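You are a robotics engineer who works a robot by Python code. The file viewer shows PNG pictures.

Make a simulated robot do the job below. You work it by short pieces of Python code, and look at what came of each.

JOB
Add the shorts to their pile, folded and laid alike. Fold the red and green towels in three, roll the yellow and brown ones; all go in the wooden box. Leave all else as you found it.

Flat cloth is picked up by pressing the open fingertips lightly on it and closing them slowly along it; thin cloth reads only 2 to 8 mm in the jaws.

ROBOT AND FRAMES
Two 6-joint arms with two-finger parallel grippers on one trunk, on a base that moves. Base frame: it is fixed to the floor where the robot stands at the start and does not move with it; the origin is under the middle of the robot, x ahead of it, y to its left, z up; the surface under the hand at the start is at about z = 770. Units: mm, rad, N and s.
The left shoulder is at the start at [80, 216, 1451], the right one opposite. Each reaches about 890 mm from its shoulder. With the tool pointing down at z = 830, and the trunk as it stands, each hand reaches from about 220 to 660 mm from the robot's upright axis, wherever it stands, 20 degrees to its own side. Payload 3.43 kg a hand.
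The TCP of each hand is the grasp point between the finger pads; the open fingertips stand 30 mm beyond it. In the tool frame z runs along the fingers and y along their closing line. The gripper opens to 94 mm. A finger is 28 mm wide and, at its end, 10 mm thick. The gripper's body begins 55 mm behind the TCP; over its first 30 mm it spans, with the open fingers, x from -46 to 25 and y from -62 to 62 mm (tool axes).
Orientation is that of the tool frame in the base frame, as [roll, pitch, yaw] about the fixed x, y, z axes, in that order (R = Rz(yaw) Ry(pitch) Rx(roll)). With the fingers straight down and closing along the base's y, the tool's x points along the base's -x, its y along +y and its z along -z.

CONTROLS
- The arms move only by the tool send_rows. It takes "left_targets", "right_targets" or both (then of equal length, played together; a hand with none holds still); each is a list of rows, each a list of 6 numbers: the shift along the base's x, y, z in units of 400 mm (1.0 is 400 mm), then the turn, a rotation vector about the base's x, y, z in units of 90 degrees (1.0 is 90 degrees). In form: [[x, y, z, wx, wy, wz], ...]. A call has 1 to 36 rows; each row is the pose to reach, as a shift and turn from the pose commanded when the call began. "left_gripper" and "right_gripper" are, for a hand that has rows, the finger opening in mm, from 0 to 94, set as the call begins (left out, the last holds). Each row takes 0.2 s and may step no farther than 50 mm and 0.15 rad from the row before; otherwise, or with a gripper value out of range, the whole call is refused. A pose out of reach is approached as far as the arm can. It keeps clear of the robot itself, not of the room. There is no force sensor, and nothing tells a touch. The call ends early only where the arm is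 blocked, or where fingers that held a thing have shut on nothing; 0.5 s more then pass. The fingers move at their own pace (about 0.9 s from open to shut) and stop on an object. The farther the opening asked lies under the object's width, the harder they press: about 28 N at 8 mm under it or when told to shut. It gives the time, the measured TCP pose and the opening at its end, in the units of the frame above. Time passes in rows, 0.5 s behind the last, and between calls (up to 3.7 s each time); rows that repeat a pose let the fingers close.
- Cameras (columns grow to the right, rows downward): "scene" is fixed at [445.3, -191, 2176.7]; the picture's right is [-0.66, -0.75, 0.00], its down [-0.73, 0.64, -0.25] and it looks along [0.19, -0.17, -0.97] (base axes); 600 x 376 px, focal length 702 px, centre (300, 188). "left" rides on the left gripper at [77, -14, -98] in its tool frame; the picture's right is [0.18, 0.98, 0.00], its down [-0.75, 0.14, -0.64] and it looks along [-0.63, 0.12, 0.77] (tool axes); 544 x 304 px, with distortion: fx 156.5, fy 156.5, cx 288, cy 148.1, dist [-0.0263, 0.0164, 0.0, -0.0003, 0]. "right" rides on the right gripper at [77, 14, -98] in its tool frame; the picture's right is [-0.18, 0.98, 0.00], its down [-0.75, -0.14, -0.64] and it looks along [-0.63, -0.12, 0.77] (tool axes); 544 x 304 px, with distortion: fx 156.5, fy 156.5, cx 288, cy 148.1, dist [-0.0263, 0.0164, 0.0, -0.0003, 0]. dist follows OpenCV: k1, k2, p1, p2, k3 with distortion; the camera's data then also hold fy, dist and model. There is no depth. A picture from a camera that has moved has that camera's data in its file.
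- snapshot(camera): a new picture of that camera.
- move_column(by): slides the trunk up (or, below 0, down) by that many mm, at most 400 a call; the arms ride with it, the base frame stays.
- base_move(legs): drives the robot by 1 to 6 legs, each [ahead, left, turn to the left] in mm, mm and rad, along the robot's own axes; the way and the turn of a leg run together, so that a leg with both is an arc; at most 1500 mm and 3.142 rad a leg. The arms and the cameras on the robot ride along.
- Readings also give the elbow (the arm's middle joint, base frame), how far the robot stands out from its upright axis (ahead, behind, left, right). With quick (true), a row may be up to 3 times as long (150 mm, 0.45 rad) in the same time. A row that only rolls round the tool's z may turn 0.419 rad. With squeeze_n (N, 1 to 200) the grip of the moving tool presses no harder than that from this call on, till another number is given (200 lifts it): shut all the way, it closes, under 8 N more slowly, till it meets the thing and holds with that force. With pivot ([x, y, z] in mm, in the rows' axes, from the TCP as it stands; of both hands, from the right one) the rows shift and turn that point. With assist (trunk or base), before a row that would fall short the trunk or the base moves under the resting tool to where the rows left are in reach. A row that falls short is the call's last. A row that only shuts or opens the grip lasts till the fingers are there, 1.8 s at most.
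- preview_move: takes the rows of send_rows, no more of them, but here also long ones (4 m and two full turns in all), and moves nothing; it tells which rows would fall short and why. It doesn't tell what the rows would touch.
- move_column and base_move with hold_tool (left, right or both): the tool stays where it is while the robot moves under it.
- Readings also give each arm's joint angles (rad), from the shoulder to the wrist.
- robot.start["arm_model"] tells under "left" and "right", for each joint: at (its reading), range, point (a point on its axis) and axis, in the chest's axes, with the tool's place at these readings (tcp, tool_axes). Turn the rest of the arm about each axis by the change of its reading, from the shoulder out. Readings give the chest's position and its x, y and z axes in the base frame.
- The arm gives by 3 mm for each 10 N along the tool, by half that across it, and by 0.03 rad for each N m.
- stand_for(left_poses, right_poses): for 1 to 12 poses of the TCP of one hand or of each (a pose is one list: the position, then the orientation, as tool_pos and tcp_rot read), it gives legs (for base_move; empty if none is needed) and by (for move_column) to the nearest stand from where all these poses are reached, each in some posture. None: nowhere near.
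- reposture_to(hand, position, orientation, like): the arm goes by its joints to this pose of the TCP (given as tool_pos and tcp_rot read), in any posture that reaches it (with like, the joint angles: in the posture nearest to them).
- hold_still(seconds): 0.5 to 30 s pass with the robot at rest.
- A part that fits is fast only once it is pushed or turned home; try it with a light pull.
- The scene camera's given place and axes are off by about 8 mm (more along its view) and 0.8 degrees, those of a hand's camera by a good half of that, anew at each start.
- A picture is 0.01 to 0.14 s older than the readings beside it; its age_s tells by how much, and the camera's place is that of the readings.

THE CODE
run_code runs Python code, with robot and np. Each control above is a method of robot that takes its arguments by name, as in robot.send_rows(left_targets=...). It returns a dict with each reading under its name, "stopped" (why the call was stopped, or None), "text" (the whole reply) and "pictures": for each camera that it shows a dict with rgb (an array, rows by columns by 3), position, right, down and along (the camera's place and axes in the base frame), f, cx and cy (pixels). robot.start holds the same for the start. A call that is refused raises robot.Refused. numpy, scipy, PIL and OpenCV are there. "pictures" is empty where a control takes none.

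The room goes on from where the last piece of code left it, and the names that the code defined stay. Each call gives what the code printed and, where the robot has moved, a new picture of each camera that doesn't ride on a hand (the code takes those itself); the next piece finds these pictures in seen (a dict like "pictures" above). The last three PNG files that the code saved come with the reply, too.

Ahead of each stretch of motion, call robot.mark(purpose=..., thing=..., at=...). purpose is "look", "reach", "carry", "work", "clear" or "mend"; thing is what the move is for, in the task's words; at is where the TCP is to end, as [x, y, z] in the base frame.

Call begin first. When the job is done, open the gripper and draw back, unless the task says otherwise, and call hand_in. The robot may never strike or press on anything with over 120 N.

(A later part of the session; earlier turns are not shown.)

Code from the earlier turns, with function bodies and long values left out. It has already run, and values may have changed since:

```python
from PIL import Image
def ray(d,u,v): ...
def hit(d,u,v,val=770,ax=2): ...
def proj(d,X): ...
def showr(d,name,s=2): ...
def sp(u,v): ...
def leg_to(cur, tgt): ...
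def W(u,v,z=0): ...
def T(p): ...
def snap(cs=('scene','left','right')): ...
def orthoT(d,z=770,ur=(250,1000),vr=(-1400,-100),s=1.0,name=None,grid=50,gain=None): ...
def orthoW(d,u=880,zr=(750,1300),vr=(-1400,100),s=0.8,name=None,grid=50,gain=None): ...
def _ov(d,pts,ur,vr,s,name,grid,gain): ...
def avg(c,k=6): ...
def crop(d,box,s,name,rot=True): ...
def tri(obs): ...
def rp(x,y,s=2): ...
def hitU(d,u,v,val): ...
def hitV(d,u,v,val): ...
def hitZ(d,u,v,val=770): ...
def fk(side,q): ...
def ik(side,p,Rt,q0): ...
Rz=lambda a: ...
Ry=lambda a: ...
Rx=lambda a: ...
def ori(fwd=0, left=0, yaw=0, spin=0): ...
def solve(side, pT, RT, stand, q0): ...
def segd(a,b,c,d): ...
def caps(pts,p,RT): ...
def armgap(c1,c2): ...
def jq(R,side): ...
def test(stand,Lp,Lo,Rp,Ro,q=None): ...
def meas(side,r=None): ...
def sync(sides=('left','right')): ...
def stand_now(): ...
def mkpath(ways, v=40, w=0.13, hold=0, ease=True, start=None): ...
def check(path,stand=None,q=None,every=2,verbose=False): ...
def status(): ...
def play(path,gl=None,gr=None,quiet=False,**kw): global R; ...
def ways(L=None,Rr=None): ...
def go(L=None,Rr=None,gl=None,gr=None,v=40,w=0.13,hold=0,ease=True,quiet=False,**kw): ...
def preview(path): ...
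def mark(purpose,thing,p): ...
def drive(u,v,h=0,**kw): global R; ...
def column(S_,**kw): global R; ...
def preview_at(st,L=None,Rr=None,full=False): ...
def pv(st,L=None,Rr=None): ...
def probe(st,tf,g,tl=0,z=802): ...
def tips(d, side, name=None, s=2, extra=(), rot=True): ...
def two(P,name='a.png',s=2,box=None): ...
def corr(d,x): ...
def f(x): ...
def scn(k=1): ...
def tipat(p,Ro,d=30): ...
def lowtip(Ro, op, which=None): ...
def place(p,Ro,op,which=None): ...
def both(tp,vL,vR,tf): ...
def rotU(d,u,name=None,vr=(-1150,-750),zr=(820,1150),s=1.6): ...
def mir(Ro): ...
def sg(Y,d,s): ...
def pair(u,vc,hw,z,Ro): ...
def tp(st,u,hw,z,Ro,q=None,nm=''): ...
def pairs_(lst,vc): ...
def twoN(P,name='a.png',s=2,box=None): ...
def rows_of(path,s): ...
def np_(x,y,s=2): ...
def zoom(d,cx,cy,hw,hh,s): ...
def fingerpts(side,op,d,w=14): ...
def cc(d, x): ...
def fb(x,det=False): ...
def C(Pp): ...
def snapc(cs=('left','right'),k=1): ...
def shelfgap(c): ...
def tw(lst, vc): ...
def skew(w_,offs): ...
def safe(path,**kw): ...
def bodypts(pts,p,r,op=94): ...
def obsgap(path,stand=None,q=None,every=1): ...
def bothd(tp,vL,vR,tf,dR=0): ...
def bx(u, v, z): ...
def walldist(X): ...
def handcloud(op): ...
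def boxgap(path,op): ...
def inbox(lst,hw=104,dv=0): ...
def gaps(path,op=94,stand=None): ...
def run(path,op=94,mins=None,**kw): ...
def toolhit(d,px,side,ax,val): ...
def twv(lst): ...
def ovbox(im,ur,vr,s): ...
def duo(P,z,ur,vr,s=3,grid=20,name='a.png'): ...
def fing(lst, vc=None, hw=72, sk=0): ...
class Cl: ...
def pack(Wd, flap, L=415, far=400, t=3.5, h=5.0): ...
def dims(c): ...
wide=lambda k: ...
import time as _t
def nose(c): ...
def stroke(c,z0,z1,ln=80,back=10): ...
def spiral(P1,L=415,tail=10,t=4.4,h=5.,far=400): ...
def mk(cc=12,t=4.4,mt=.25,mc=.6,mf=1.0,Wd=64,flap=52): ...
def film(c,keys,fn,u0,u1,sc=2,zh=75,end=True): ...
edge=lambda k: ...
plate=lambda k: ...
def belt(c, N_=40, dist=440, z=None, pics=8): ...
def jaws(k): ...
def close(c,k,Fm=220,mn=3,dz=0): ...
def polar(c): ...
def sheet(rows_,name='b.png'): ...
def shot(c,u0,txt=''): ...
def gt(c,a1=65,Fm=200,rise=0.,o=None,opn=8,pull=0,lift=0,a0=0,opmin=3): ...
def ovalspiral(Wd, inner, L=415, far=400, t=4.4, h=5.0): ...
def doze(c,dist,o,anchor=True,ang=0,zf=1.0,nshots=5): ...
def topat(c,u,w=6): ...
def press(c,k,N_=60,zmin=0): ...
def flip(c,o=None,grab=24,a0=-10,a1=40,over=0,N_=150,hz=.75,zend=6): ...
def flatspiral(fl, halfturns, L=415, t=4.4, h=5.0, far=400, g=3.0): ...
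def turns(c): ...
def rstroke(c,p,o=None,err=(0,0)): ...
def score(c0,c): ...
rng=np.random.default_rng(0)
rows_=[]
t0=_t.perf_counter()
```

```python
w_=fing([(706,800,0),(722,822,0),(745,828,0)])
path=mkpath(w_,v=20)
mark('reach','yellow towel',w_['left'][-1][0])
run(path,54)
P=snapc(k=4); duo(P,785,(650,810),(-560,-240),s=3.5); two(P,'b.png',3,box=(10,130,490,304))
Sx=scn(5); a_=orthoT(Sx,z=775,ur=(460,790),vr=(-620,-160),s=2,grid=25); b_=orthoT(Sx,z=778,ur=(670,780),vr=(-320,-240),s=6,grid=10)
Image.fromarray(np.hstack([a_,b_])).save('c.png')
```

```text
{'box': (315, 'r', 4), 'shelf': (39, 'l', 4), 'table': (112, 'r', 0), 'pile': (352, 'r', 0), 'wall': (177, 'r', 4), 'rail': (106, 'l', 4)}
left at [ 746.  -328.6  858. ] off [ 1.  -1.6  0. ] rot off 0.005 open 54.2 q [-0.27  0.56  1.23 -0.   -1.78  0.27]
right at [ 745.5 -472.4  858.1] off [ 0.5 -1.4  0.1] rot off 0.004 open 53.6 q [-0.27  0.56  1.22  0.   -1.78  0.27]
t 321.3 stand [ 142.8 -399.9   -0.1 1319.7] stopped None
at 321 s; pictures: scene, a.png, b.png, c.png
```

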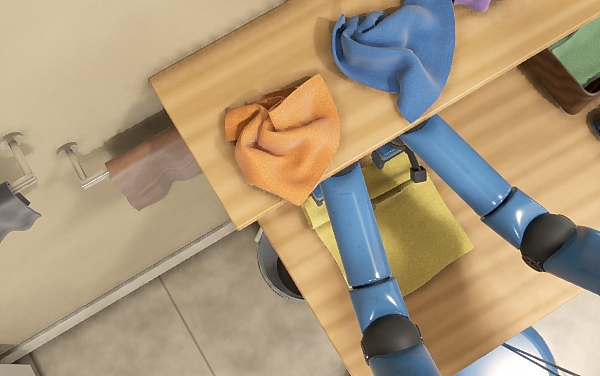

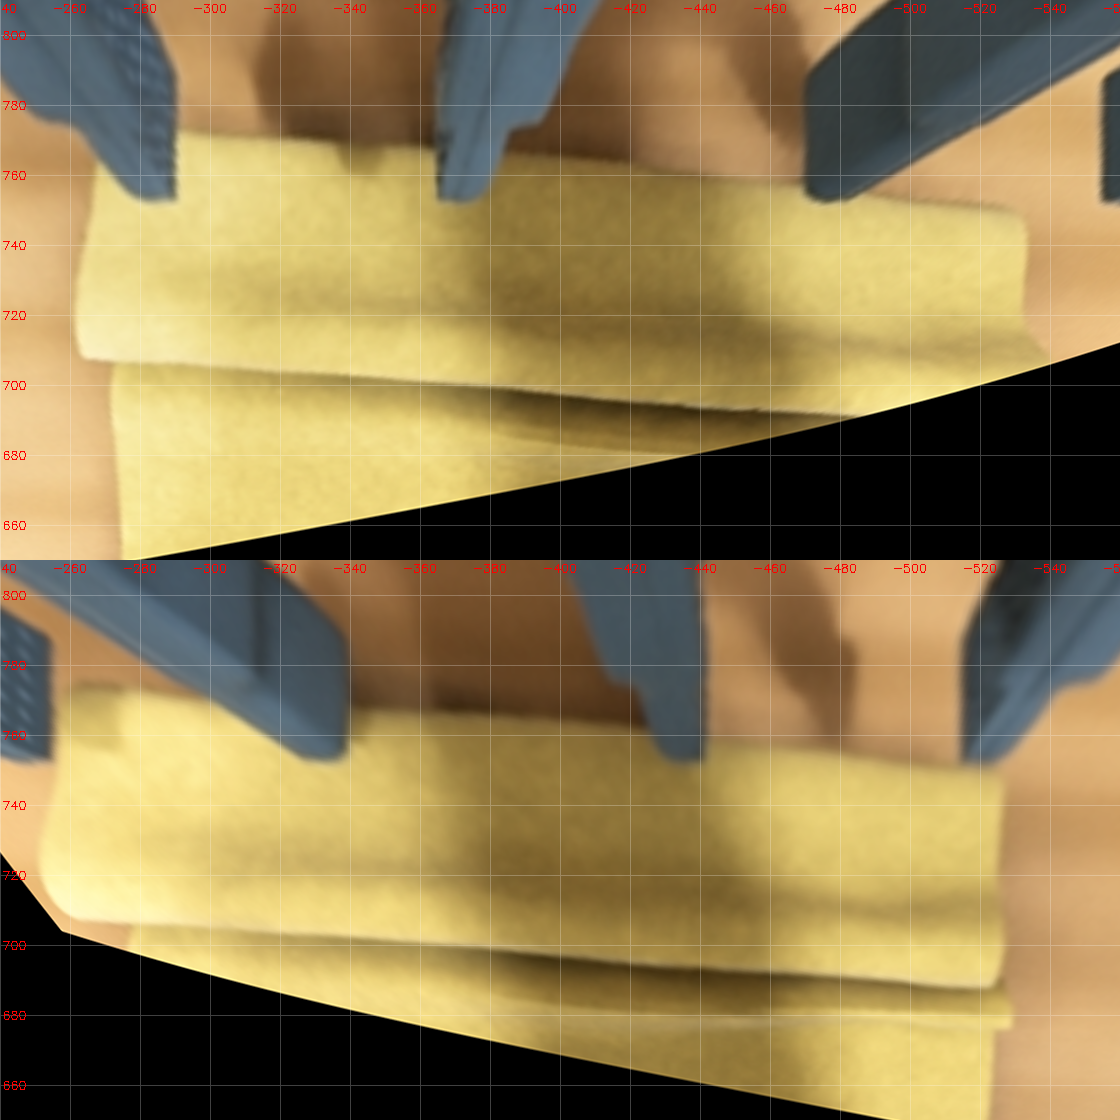

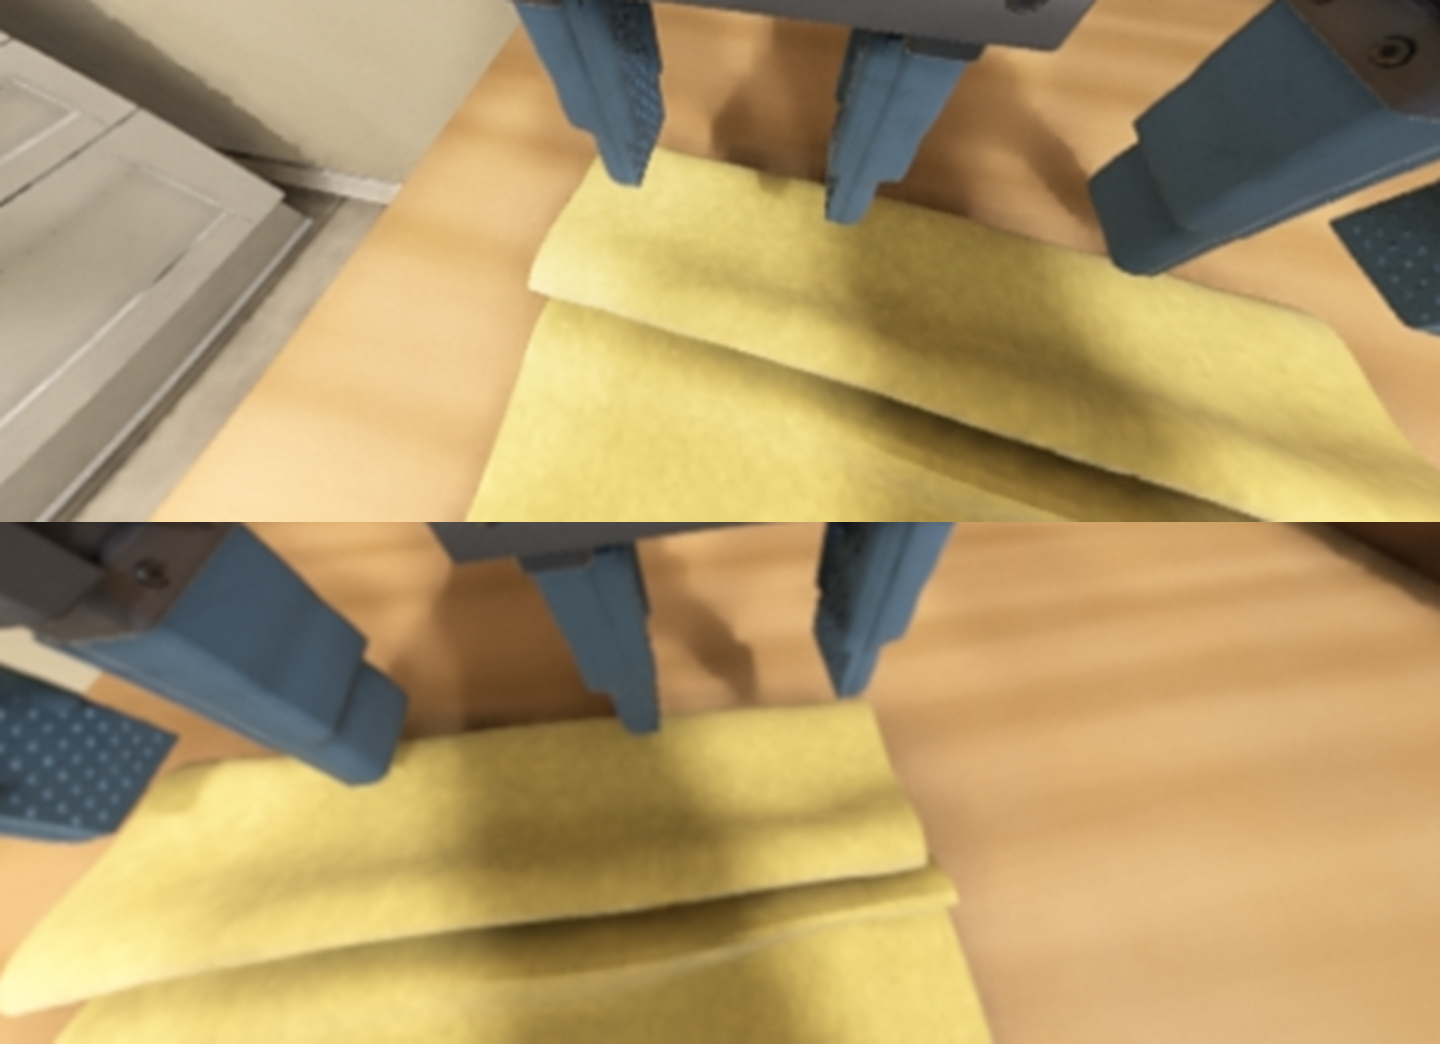

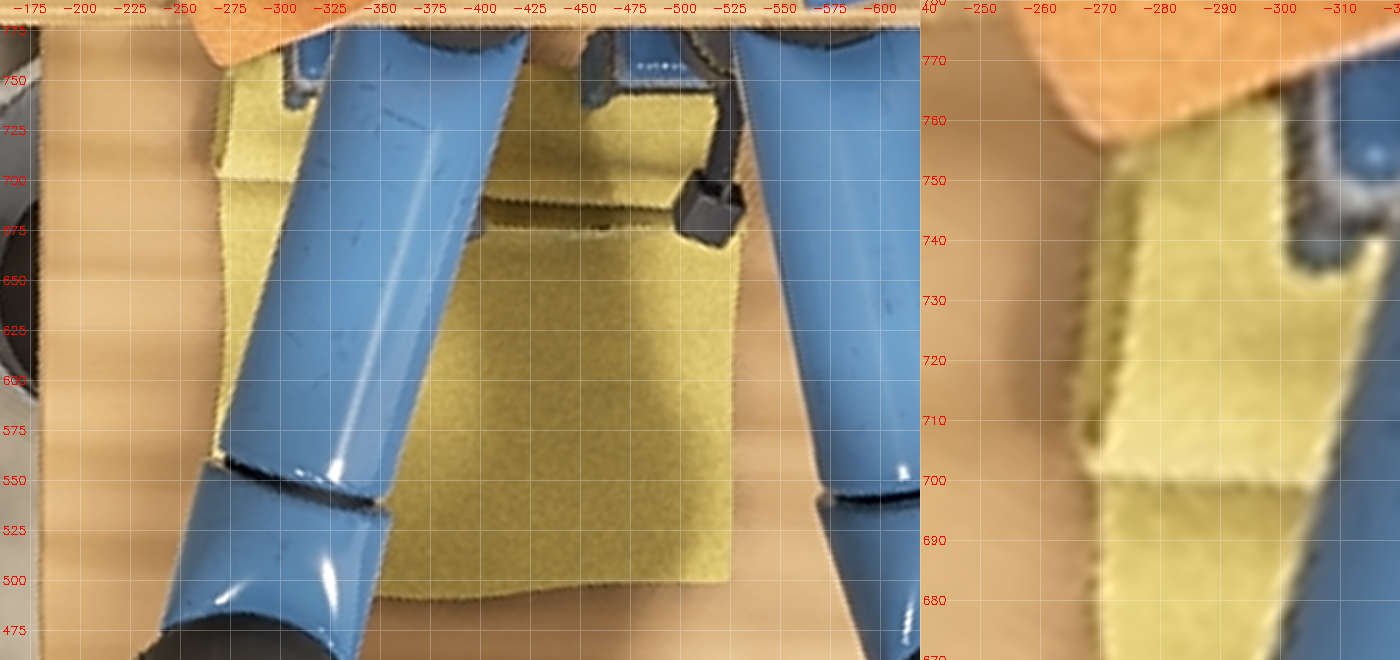

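```python
ENS=[dict(c=9,t=4.4,mt=.25,mc=.6,mf=1.0),dict(c=12.5,t=4.4,mt=.3,mc=.5,mf=.8),dict(c=11,t=4.0,mt=.2,mc=.8,mf=1.0)]
def astroke(c,p,o=None,err=(0,0),ds=1.3):
    n_,f_,h_=nose(c);f_+=err[0];us=np.cumsum(np.abs(p[0::2]));keys=[(f_+2,1)]+[(f_-a,max(1,b+err[1])) for a,b in zip(us,p[1::2])]
    for i,(a,b) in enumerate(zip(keys[:-1],keys[1:])):
        c.move([a,b],edge,ds)
        if o is not None and i>0:o.append(shot(c,f_-85+(b[0]-f_)*.55))
    c.move([keys[-1],(keys[-1][0]-4,max(keys[-1][1],h_)+14)],edge,ds);c.settle(25)
    if o is not None:o.append(shot(c,nose(c)[1]-92,dims(c)[11:21]+' %.1f'%turns(c)))
def sc2(c0,c):
    a=nose(c0);b=nose(c);return min(turns(c0)-turns(c),.6)-0.012*((b[1]-b[0])-(a[1]-a[0]))-0.003*abs(c.X[-1,0]-c0.X[-1,0])+0.003*min((a[1]-c0.X[-1,0])-(b[1]-c.X[-1,0]),70)
def cem(C0,mu,sd,iters=3,pop=16,tmax=150):
    t0=_t.perf_counter();mu=np.array(mu,float);sd=np.array(sd,float);allr=[]
    for it in range(iters):
        for k_ in range(pop):
            p=mu+sd*rng.normal(size=len(mu))*(k_>0);ss=[]
            for c0 in C0:
                c=c0.copy();astroke(c,p,err=rng.uniform(-1.5,1.5,2));ss.append(sc2(c0,c))
                if len(ss)==1 and ss[0]<.1: ss+=[0]*(len(C0)-1);break
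            allr.append((np.mean(ss),p,np.round(ss,2)))
            if _t.perf_counter()-t0>tmax:break
        allr.sort(key=lambda x:-x[0]);el=np.array([r_[1] for r_ in allr[:5]]);mu=el.mean(0);sd=.5*sd+.5*el.std(0)
        print(it,[r_[2].tolist() for r_ in allr[:3]],mu.round(),round(_t.perf_counter()-t0))
        if _t.perf_counter()-t0>tmax:break
    return mu,sd,allr
C0=[]
for e_ in ENS:
    c=Cl(ovalspiral(64,46,t=e_['t']),**e_);c.settle(40);C0.append(c);print(dims(c))
mu,sd,ar=cem(C0,[3,2,20,16,20,24,25,25,30,22,35,20],[3,1,7,4,7,4,8,4,8,4,10,3],iters=4,pop=18,tmax=100)
rows_=[]
for c0 in C0:
    o=[shot(c0,310)];astroke(c0.copy(),mu,o);rows_.append(np.hstack(o))
sheet(rows_)
```

```text
u 333..404 w 71 h 16 tail 120 turns 1.0
u 335..403 w 68 h 20 tail 120 turns 1.0
u 334..403 w 69 h 17 tail 121 turns 1.0
0 [[0.57, 0.0, 0.01], [0.57, -0.01, 0.0], [0.57, -0.01, -0.01]] [ 4.  3. 23. 17. 19. 22. 27. 25. 24. 23. 39. 21.] 11
1 [[0.63, -0.01, 0.65], [0.59, -0.05, 0.59], [0.58, -0.01, 0.01]] [ 4.  3. 21. 14. 23. 21. 27. 26. 23. 23. 40. 21.] 22
2 [[0.64, 0.0, 0.66], [0.63, -0.01, 0.65], [0.59, -0.05, 0.59]] [ 3.  3. 23. 14. 23. 19. 26. 25. 23. 22. 39. 20.] 37
3 [[0.63, 0.67, 0.67], [0.64, 0.0, 0.66], [0.63, -0.0, 0.65]] [ 2.  3. 19. 15. 23. 17. 24. 23. 23. 21. 35. 20.] 57
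at 321 s; pictures: b.png
```

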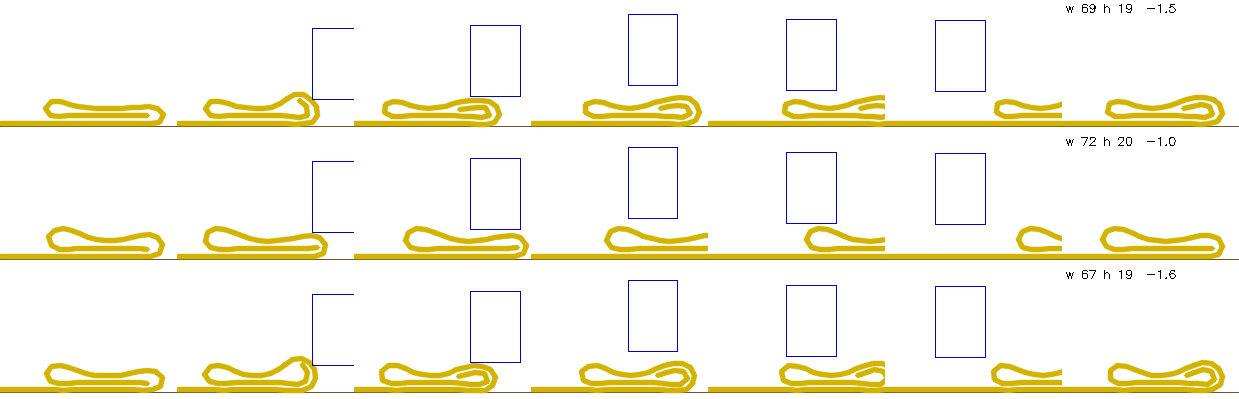

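```python
def pkeys(p,Wd,h_):
    # offsets of the finger's near lower corner from the far side, and heights
    u1=p[0]*h_;u2=u1+p[2]*h_;u3=u2+p[4]*h_;u4=u3+p[6]*Wd
    return [(-2,1),(p[8],1),(p[8]+u1,p[1]*h_),(p[8]+u2,h_+p[3]),(p[8]+u3,h_+p[5]),(p[8]+u4,h_+p[7])]
def pstroke(c,p,o=None,noise=1.5,ds=1.5,film_=False):
    n_,f_,h_=nose(c);e_=rng.uniform(-noise,noise,2);keys=[(f_+e_[0]-a,b) for a,b in pkeys(p,f_-n_,h_+e_[1])]
    for i,(a,b) in enumerate(zip(keys[:-1],keys[1:])):
        c.move([a,b],edge,ds)
        if film_ and i>0:o.append(shot(c,f_-85+(b[0]-f_)*.55))
    c.move([keys[-1],(keys[-1][0]-3,keys[-1][1]+12)],edge,ds);c.settle(20)
    if o is not None:o.append(shot(c,nose(c)[1]-92,dims(c)[11:21]+' %.1f'%turns(c)))
def core(Wd,ht,e_,h=6.):
    c=Cl(flatspiral(Wd-20,ht,t=e_['t'],h=h,g=5.),**e_);c.settle(40);return c
STARTS=[core(Wd,3,e_) for Wd in(46,60) for e_ in ENS];print([dims(c)[11:] for c in STARTS])
def evalp(p,starts,ns=2):
    tot=[]
    for c0 in starts:
        c=c0.copy()
        for k_ in range(ns):pstroke(c,p)
        a=nose(c0);b=nose(c);tot.append(((a[0]-c0.X[-1,0])-(b[0]-c.X[-1,0]))/100*(1 if turns(c)<turns(c0)-.2 else .3)-0.015*((b[1]-b[0])-(a[1]-a[0]))-0.002*abs(c.X[-1,0]-c0.X[-1,0]))
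    return tot
mu=np.array([1.,.8,.8,3,1.,3,.9,0,3]);sd=np.array([.3,.15,.3,3,.3,3,.2,2.5,2]);allr=[];t0=_t.perf_counter()
for it in range(3):
    for k_ in range(14):
        p=mu+sd*rng.normal(size=9)*(k_>0);ss=evalp(p,STARTS[:5:2]+STARTS[5:]);allr.append((np.mean(ss),p,np.round(ss,2)))
    allr.sort(key=lambda x:-x[0]);el=np.array([r_[1] for r_ in allr[:5]]);mu=el.mean(0);sd=.5*sd+.5*el.std(0)
    print(it,[r_[2].tolist() for r_ in allr[:3]],mu.round(2),round(_t.perf_counter()-t0))
    if _t.perf_counter()-t0>130:break
```

```text
['w 49 h 19 tail 120 turns 1.5', 'w 48 h 22 tail 120 turns 1.0', 'w 46 h 20 tail 117 turns 1.5', 'w 62 h 18 tail 162 turns 1.5', 'w 60 h 21 tail 162 turns 1.5', 'w 60 h 19 tail 159 turns 1.5']
0 [[0.03, 0.23, 0.86, 0.74], [0.52, 0.29, 0.28, 0.7], [0.64, 0.12, 0.26, 0.69]] [ 1.07  0.74  0.9   1.06  1.06  1.52  0.8  -1.19  3.68] 60
1 [[0.66, 0.6, 0.88, 0.68], [0.61, -0.02, 0.89, 0.77], [0.61, 0.15, 0.92, 0.44]] [ 0.98  0.66  0.94  0.2   1.01  0.81  0.86 -1.97  3.92] 125
2 [[0.66, 0.6, 0.88, 0.68], [0.49, 0.29, 1.05, 0.7], [0.6, 0.24, 0.91, 0.77]] [ 0.95  0.68  0.96 -2.46  1.18  0.01  0.8  -2.22  3.85] 197
at 321 s; pictures: none, as the robot has not moved
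```

```python
for r_ in allr[:6]: print(r_[1].round(2),r_[2])
pb=np.mean([r_[1] for r_ in allr[:4]],0); pb[3]=-3;pb[5]=-2;pb[7]=-3;print(pb.round(2))
rows_=[];t0=_t.perf_counter()
PRES=[]
for e_ in ENS:
    c=Cl(ovalspiral(62,46,t=e_['t'],h=6.),**e_);c.settle(40);PRES.append(c)
for c0 in STARTS[:3:2]+STARTS[3:]+PRES:
    c=c0.copy();o=[shot(c,nose(c)[1]-92,dims(c)[11:21])]
    for k_ in range(8):
        if nose(c)[0]-c.X[-1,0]<5:break
        pstroke(c,pb,o)
    rows_.append(np.hstack(o)[np.r_[0:16,45:133]])
sheet(rows_);print(_t.perf_counter()-t0)
```

```text
[ 0.78  0.59  0.5  -4.27  0.94 -1.65  0.81 -1.71  4.25] [0.66 0.6  0.88 0.68]
[ 1.11  0.62  1.04 -3.85  1.26 -0.49  0.79 -1.92  4.43] [0.49 0.29 1.05 0.7 ]
[ 1.08  0.85  0.98 -1.47  1.24 -1.96  0.83 -1.09  2.89] [0.6  0.24 0.91 0.77]
[ 1.07  0.74  0.9   1.06  1.06  1.52  0.8  -1.19  3.68] [ 0.61 -0.02  0.89  0.77]
[ 0.7   0.62  1.39 -3.77  1.39  2.6   0.77 -5.17  3.99] [ 0.67 -0.01  0.89  0.69]
[ 0.83  0.84  1.12  1.07  0.62  0.66  0.88 -2.14  3.53] [0.61 0.15 0.92 0.44]
[ 1.01  0.7   0.86 -3.    1.12 -2.    0.81 -3.    3.81]
35.04200463100278
at 321 s; pictures: b.png
```

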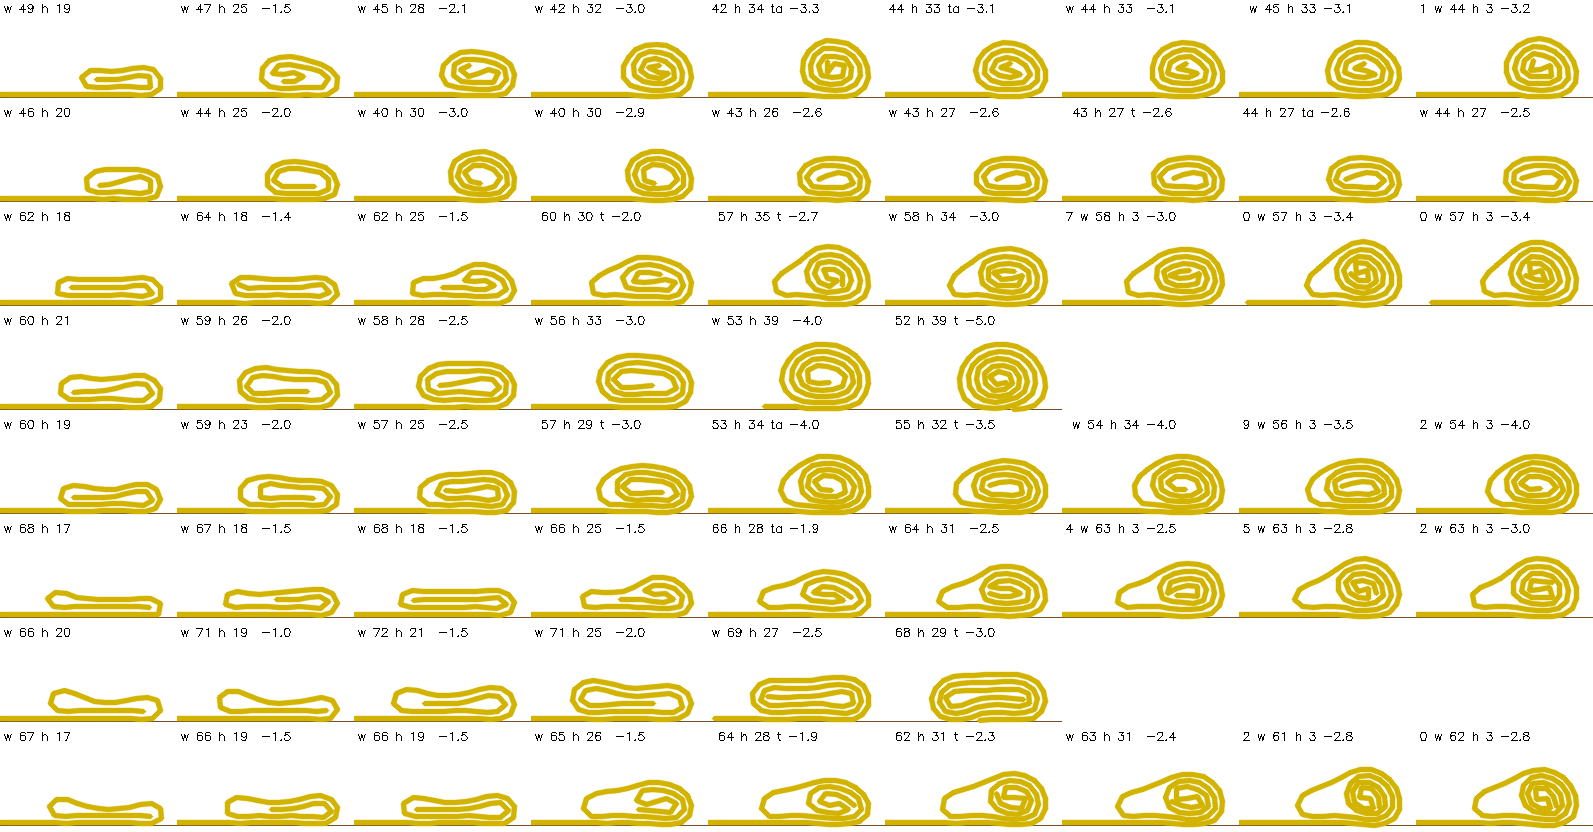

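```python
wr=fing([(732,804,0),(728,783.3,0),(738,783.3,0),(750,783.3,1),(757,802,1),(786,803,2),(796,786,3),(796,773,3)])
wl=fing([(752,826,0),(758,822,0),(762,820,0),(767,818,1),(774,815,1),(790,805,2),(796,786,3),(796,773,3)])
path=mkpath(ways(wl['left'],wr['right']),v=15); check(path)
mark('mend','yellow towel',wr['right'][-1][0])
run(path,54)
P=snapc(k=4); duo(P,785,(670,830),(-560,-240),s=3.5)
Sx=scn(3); orthoT(Sx,z=775,ur=(460,790),vr=(-620,-160),s=2,grid=25,name='c.png');
```

```text
rows 12 {'e': 0.0, 'm': 0.23, 'gap': -2.0, 'shelf': 37.26, 'dq': 0.08, 'low': 871.79} end q [-0.25  0.71  0.78 -0.01 -1.44  0.25] [-0.25  0.72  0.77 -0.01 -1.43  0.25]
{'box': (311, 'r', 9), 'shelf': (39, 'l', 0), 'table': (87, 'r', 11), 'pile': (356, 'r', 3), 'wall': (131, 'r', 11), 'rail': (79, 'l', 8)}
left at [ 795.6 -328.4  803.3] off [ 1.2 -1.4  0.3] rot off 0.004 open 54.2 q [-0.25  0.72  0.76 -0.01 -1.44  0.26]
right at [ 794.6 -472.1  802.4] off [ 0.2 -1.1 -0.6] rot off 0.007 open 53.6 q [-0.25  0.72  0.76 -0.01 -1.44  0.26]
t 324.2 stand [ 142.6 -400.1   -0.1 1319.7] stopped None
at 324 s; pictures: scene, a.png, c.png
```

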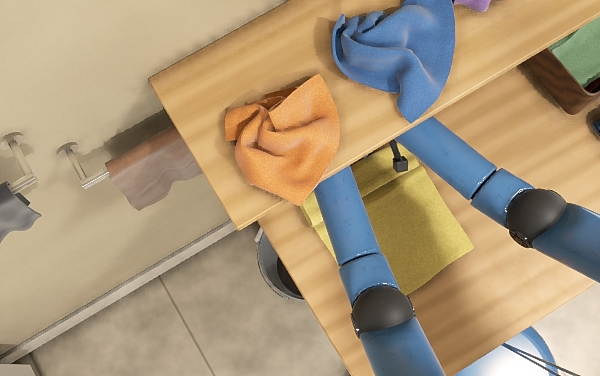

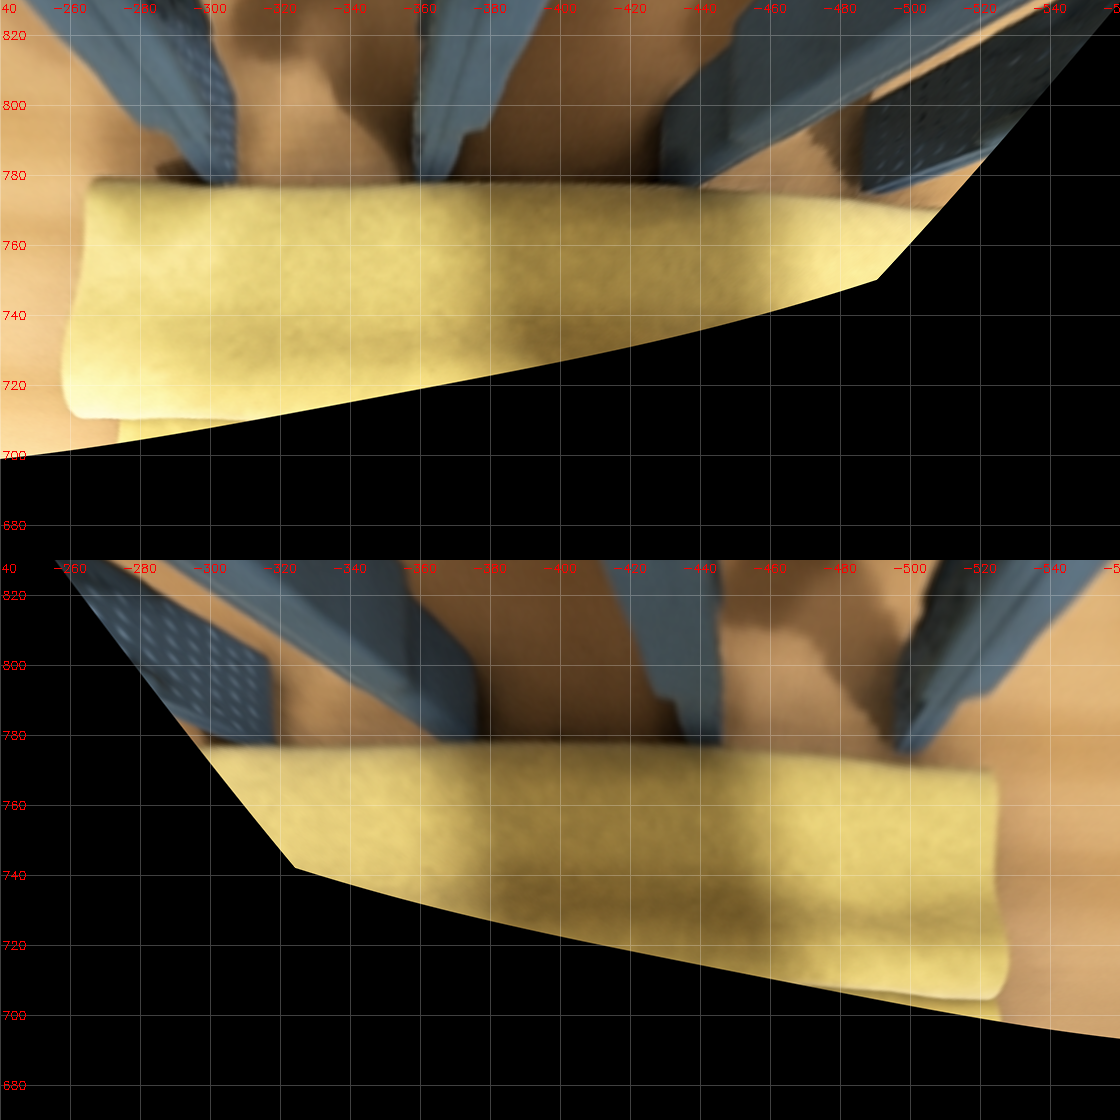

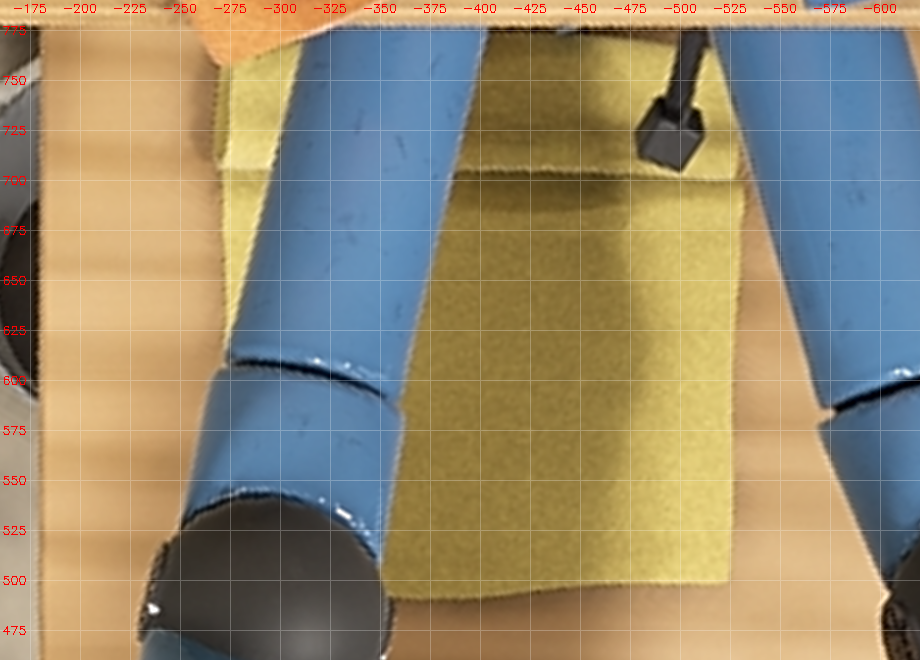

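```python
w_=fing([(787,772.6,3),(768,784,2),(752,788.8,1),(738,789.5,0)],sk=1.5)
path=mkpath(w_,v=9)
mark('work','yellow towel',w_['left'][-1][0])
run(path,54)
P=snapc(k=3); duo(P,788,(650,810),(-560,-240),s=3.5); two(P,'b.png',3,box=(10,130,490,304))
Sx=scn(4); a_=orthoT(Sx,z=775,ur=(460,790),vr=(-620,-160),s=2,grid=25); b_=orthoT(Sx,z=778,ur=(670,780),vr=(-320,-240),s=6,grid=10)
Image.fromarray(np.hstack([a_,b_])).save('c.png')
```

```text
{'box': (312, 'r', 1), 'shelf': (78, 'r', 8), 'table': (86, 'l', 0), 'pile': (359, 'r', 8), 'wall': (134, 'l', 0), 'rail': (98, 'l', 0)}
left at [ 739.7 -328.5  819.8] off [ 0.9 -1.5  0.3] rot off 0.007 open 54.2 q [-0.27  0.53  1.15 -0.   -1.68  0.27]
right at [ 737.4 -472.7  819.7] off [ 0.2 -1.7  0.2] rot off 0.006 open 53.4 q [-0.27  0.53  1.16  0.   -1.68  0.27]
t 326.3 stand [ 142.3 -400.1   -0.1 1319.7] stopped None
at 326 s; pictures: scene, a.png, b.png, c.png
```

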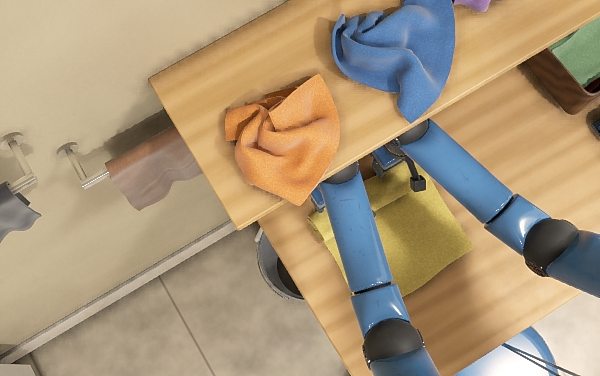

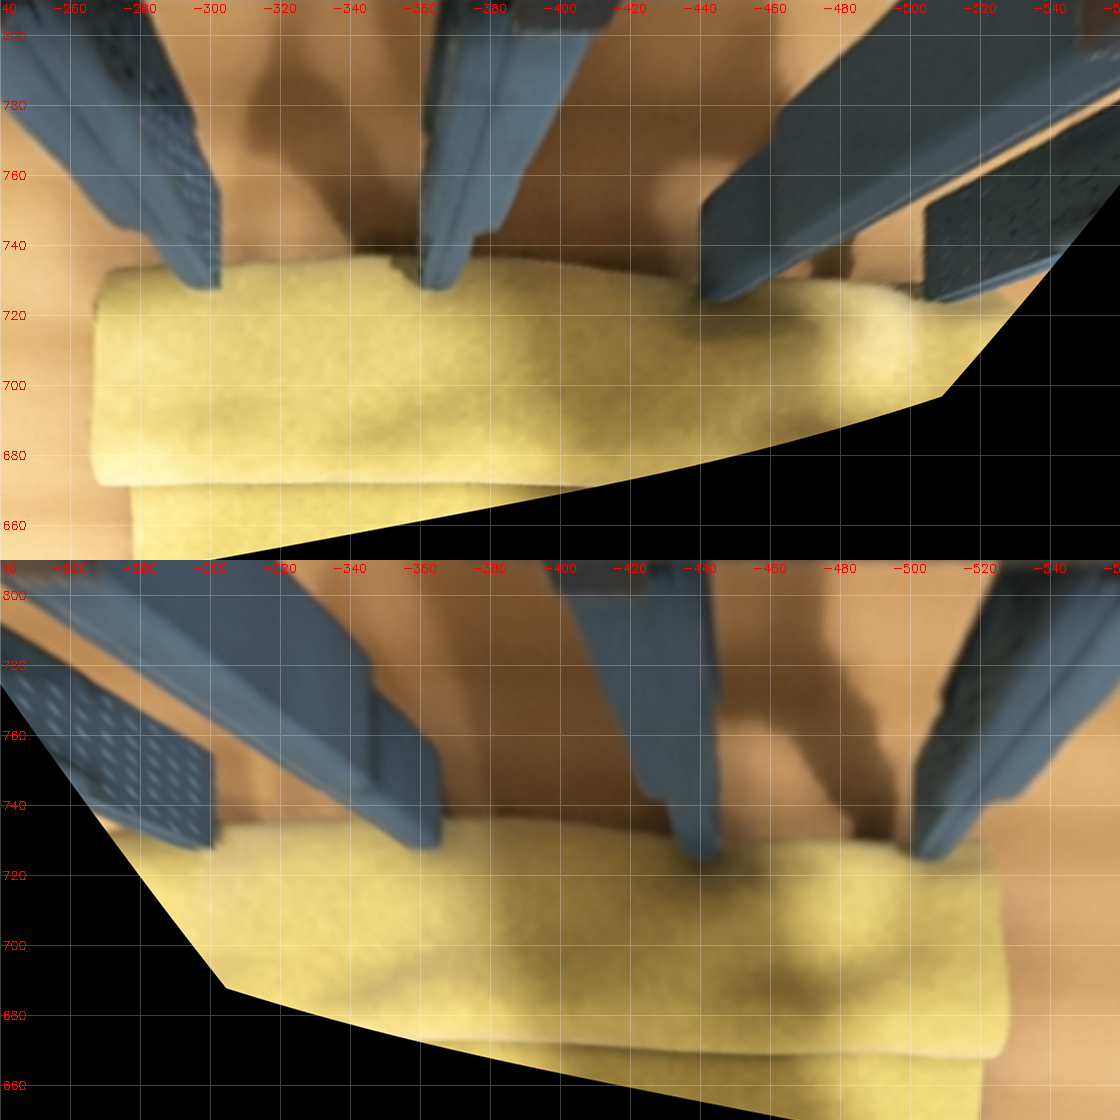

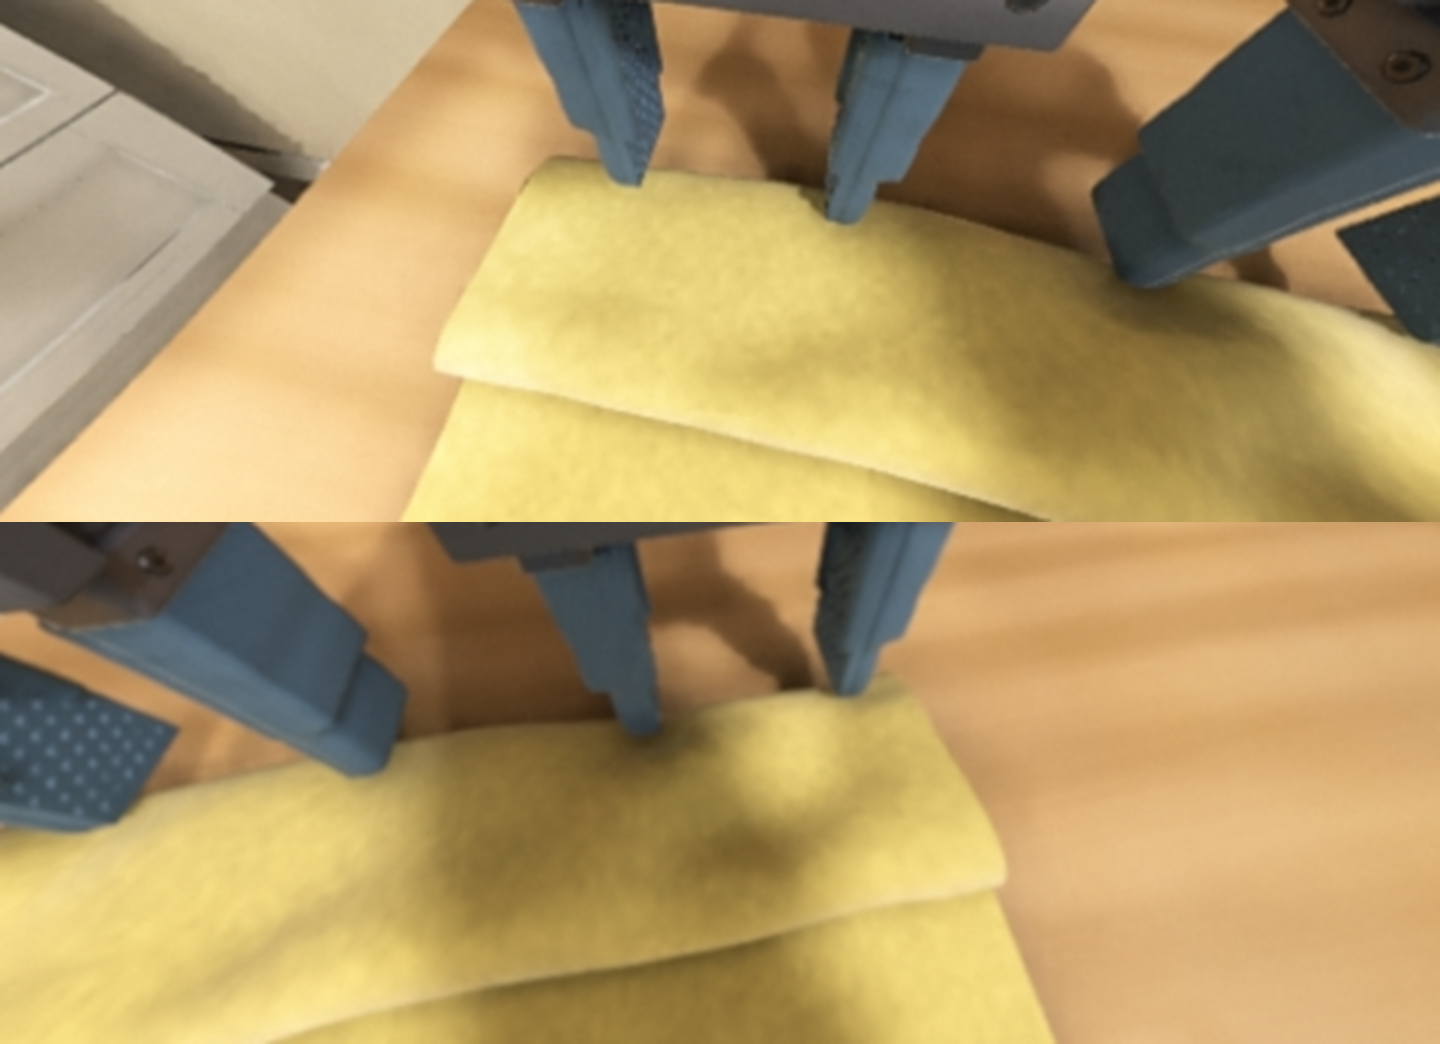

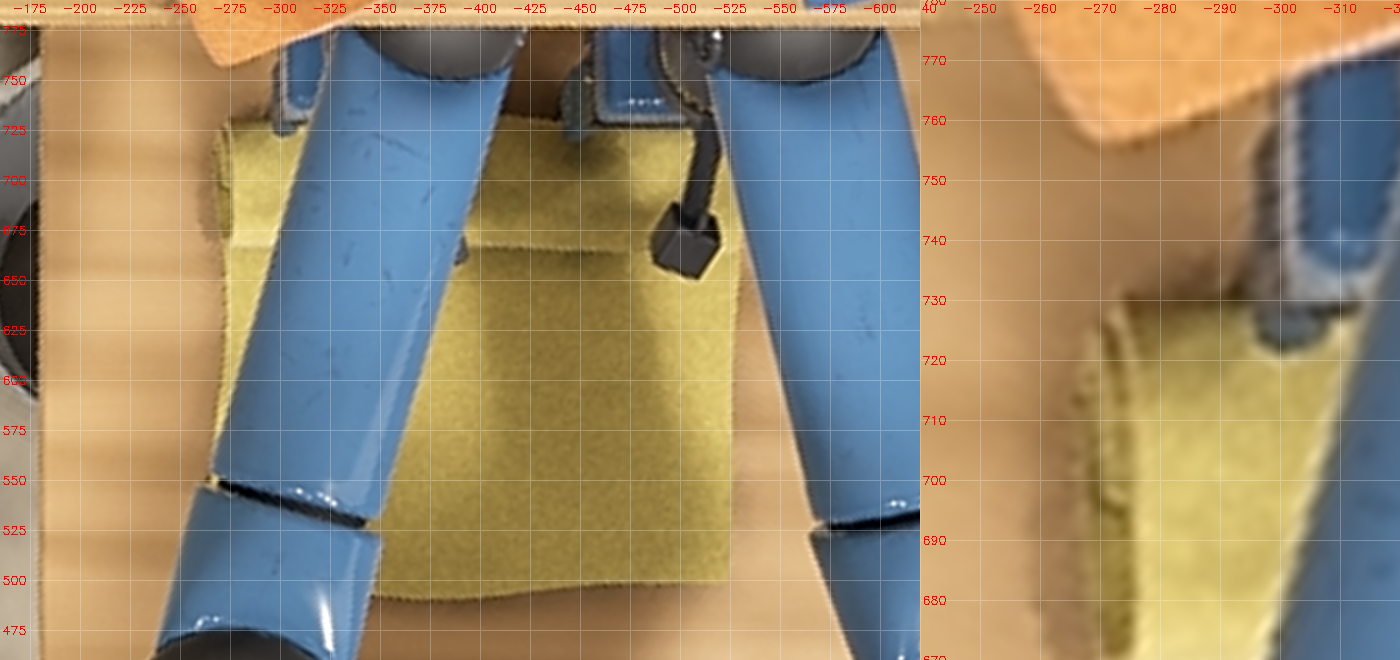

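```python
import inspect, linecache, time
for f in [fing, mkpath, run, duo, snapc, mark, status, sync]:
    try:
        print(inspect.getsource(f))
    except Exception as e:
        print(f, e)
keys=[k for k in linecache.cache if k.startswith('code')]
keys.sort(key=lambda k:int(k[4:]) if k[4:].isdigit() else -1)
print(keys[-5:])
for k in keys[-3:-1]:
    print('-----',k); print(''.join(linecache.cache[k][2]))
```

```text
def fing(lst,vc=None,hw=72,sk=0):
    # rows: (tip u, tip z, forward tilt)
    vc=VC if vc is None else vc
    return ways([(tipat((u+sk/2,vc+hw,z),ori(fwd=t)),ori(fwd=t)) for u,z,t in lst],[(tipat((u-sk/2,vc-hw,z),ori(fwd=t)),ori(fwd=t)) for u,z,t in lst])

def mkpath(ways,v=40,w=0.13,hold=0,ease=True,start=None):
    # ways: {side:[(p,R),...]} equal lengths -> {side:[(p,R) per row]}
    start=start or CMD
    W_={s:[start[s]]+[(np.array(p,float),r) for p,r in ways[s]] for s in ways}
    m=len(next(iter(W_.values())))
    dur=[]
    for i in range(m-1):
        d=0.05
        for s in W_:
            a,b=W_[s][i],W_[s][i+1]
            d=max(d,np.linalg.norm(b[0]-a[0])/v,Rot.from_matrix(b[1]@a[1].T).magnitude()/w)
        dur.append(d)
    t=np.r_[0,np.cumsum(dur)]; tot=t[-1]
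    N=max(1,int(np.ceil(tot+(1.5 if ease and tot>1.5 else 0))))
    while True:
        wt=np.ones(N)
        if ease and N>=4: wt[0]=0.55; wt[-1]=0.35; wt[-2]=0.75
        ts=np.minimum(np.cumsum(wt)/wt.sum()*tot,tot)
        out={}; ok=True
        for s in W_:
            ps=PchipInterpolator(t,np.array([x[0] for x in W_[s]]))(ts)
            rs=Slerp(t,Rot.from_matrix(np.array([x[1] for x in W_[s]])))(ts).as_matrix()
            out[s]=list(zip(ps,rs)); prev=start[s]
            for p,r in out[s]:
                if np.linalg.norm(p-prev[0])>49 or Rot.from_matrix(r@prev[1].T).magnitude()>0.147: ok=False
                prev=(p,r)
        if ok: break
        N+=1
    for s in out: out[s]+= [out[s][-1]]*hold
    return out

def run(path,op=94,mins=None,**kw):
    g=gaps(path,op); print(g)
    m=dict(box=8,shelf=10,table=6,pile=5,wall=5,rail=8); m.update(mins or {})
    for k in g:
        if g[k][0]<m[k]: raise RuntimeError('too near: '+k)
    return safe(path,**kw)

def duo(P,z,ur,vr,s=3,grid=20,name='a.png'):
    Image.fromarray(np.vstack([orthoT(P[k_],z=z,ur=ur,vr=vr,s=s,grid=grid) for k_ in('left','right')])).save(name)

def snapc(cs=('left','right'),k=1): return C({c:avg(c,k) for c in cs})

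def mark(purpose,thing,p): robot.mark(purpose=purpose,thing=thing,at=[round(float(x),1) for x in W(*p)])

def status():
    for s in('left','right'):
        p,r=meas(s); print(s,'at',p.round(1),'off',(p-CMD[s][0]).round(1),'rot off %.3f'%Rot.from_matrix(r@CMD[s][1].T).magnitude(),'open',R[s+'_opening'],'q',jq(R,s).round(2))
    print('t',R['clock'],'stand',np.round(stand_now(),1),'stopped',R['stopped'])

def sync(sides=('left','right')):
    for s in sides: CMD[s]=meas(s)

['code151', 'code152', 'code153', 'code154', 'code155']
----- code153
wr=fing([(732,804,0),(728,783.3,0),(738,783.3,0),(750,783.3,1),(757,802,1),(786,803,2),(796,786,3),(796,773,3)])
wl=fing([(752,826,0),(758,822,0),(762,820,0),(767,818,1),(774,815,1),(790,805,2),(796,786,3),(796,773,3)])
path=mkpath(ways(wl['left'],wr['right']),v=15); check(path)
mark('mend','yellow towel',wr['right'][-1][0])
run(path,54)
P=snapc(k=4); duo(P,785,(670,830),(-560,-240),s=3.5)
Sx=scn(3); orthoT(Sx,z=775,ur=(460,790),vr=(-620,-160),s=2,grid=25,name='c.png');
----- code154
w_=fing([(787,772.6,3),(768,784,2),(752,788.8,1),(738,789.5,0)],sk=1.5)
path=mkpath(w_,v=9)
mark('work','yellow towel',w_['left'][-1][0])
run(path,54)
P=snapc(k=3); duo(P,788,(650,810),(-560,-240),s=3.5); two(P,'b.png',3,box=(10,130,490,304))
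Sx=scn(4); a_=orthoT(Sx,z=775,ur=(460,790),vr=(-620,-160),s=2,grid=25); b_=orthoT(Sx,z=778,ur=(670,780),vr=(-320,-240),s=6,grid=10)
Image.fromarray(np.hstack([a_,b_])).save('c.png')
at 326 s; pictures: none, as the robot has not moved
```

```python
status()
w_=fing([(715,789.8,0),(690,790,0)],sk=1.0)
path=mkpath(w_,v=9)
mark('work','yellow towel',w_['left'][-1][0])
run(path,54)
P=snapc(k=3); duo(P,788,(600,770),(-560,-240),s=3.5); two(P,'b.png',3,box=(10,130,490,304))
Sx=scn(4); a_=orthoT(Sx,z=775,ur=(460,790),vr=(-620,-160),s=2,grid=25); b_=orthoT(Sx,z=778,ur=(630,740),vr=(-320,-240),s=6,grid=10)
Image.fromarray(np.hstack([a_,b_])).save('c.png')
status()
```

```text
left at [ 739.7 -328.5  819.8] off [ 0.9 -1.5  0.3] rot off 0.007 open 54.2 q [-0.27  0.53  1.15 -0.   -1.68  0.27]
right at [ 737.4 -472.7  819.7] off [ 0.2 -1.7  0.2] rot off 0.006 open 53.4 q [-0.27  0.53  1.16  0.   -1.68  0.27]
t 326.3 stand [ 142.3 -400.1   -0.1 1319.7] stopped None
{'box': (314, 'r', 0), 'shelf': (77, 'l', 0), 'table': (105, 'r', 5), 'pile': (349, 'r', 6), 'wall': (188, 'l', 0), 'rail': (129, 'l', 0)}
left at [ 691.  -328.4  819.8] off [ 0.5 -1.4 -0.2] rot off 0.007 open 54.1 q [-0.3   0.39  1.39 -0.   -1.77  0.3 ]
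right at [ 690.2 -472.7  819.7] off [ 0.7 -1.7 -0.3] rot off 0.006 open 53.6 q [-0.3   0.39  1.39  0.   -1.77  0.3 ]
t 328.0 stand [ 142.5 -400.    -0.1 1319.7] stopped None
left at [ 691.  -328.4  819.8] off [ 0.5 -1.4 -0.2] rot off 0.007 open 54.1 q [-0.3   0.39  1.39 -0.   -1.77  0.3 ]
right at [ 690.2 -472.7  819.7] off [ 0.7 -1.7 -0.3] rot off 0.006 open 53.6 q [-0.3   0.39  1.39  0.   -1.77  0.3 ]
t 328.0 stand [ 142.5 -400.    -0.1 1319.7] stopped None
at 328 s; pictures: scene, a.png, b.png, c.png
```

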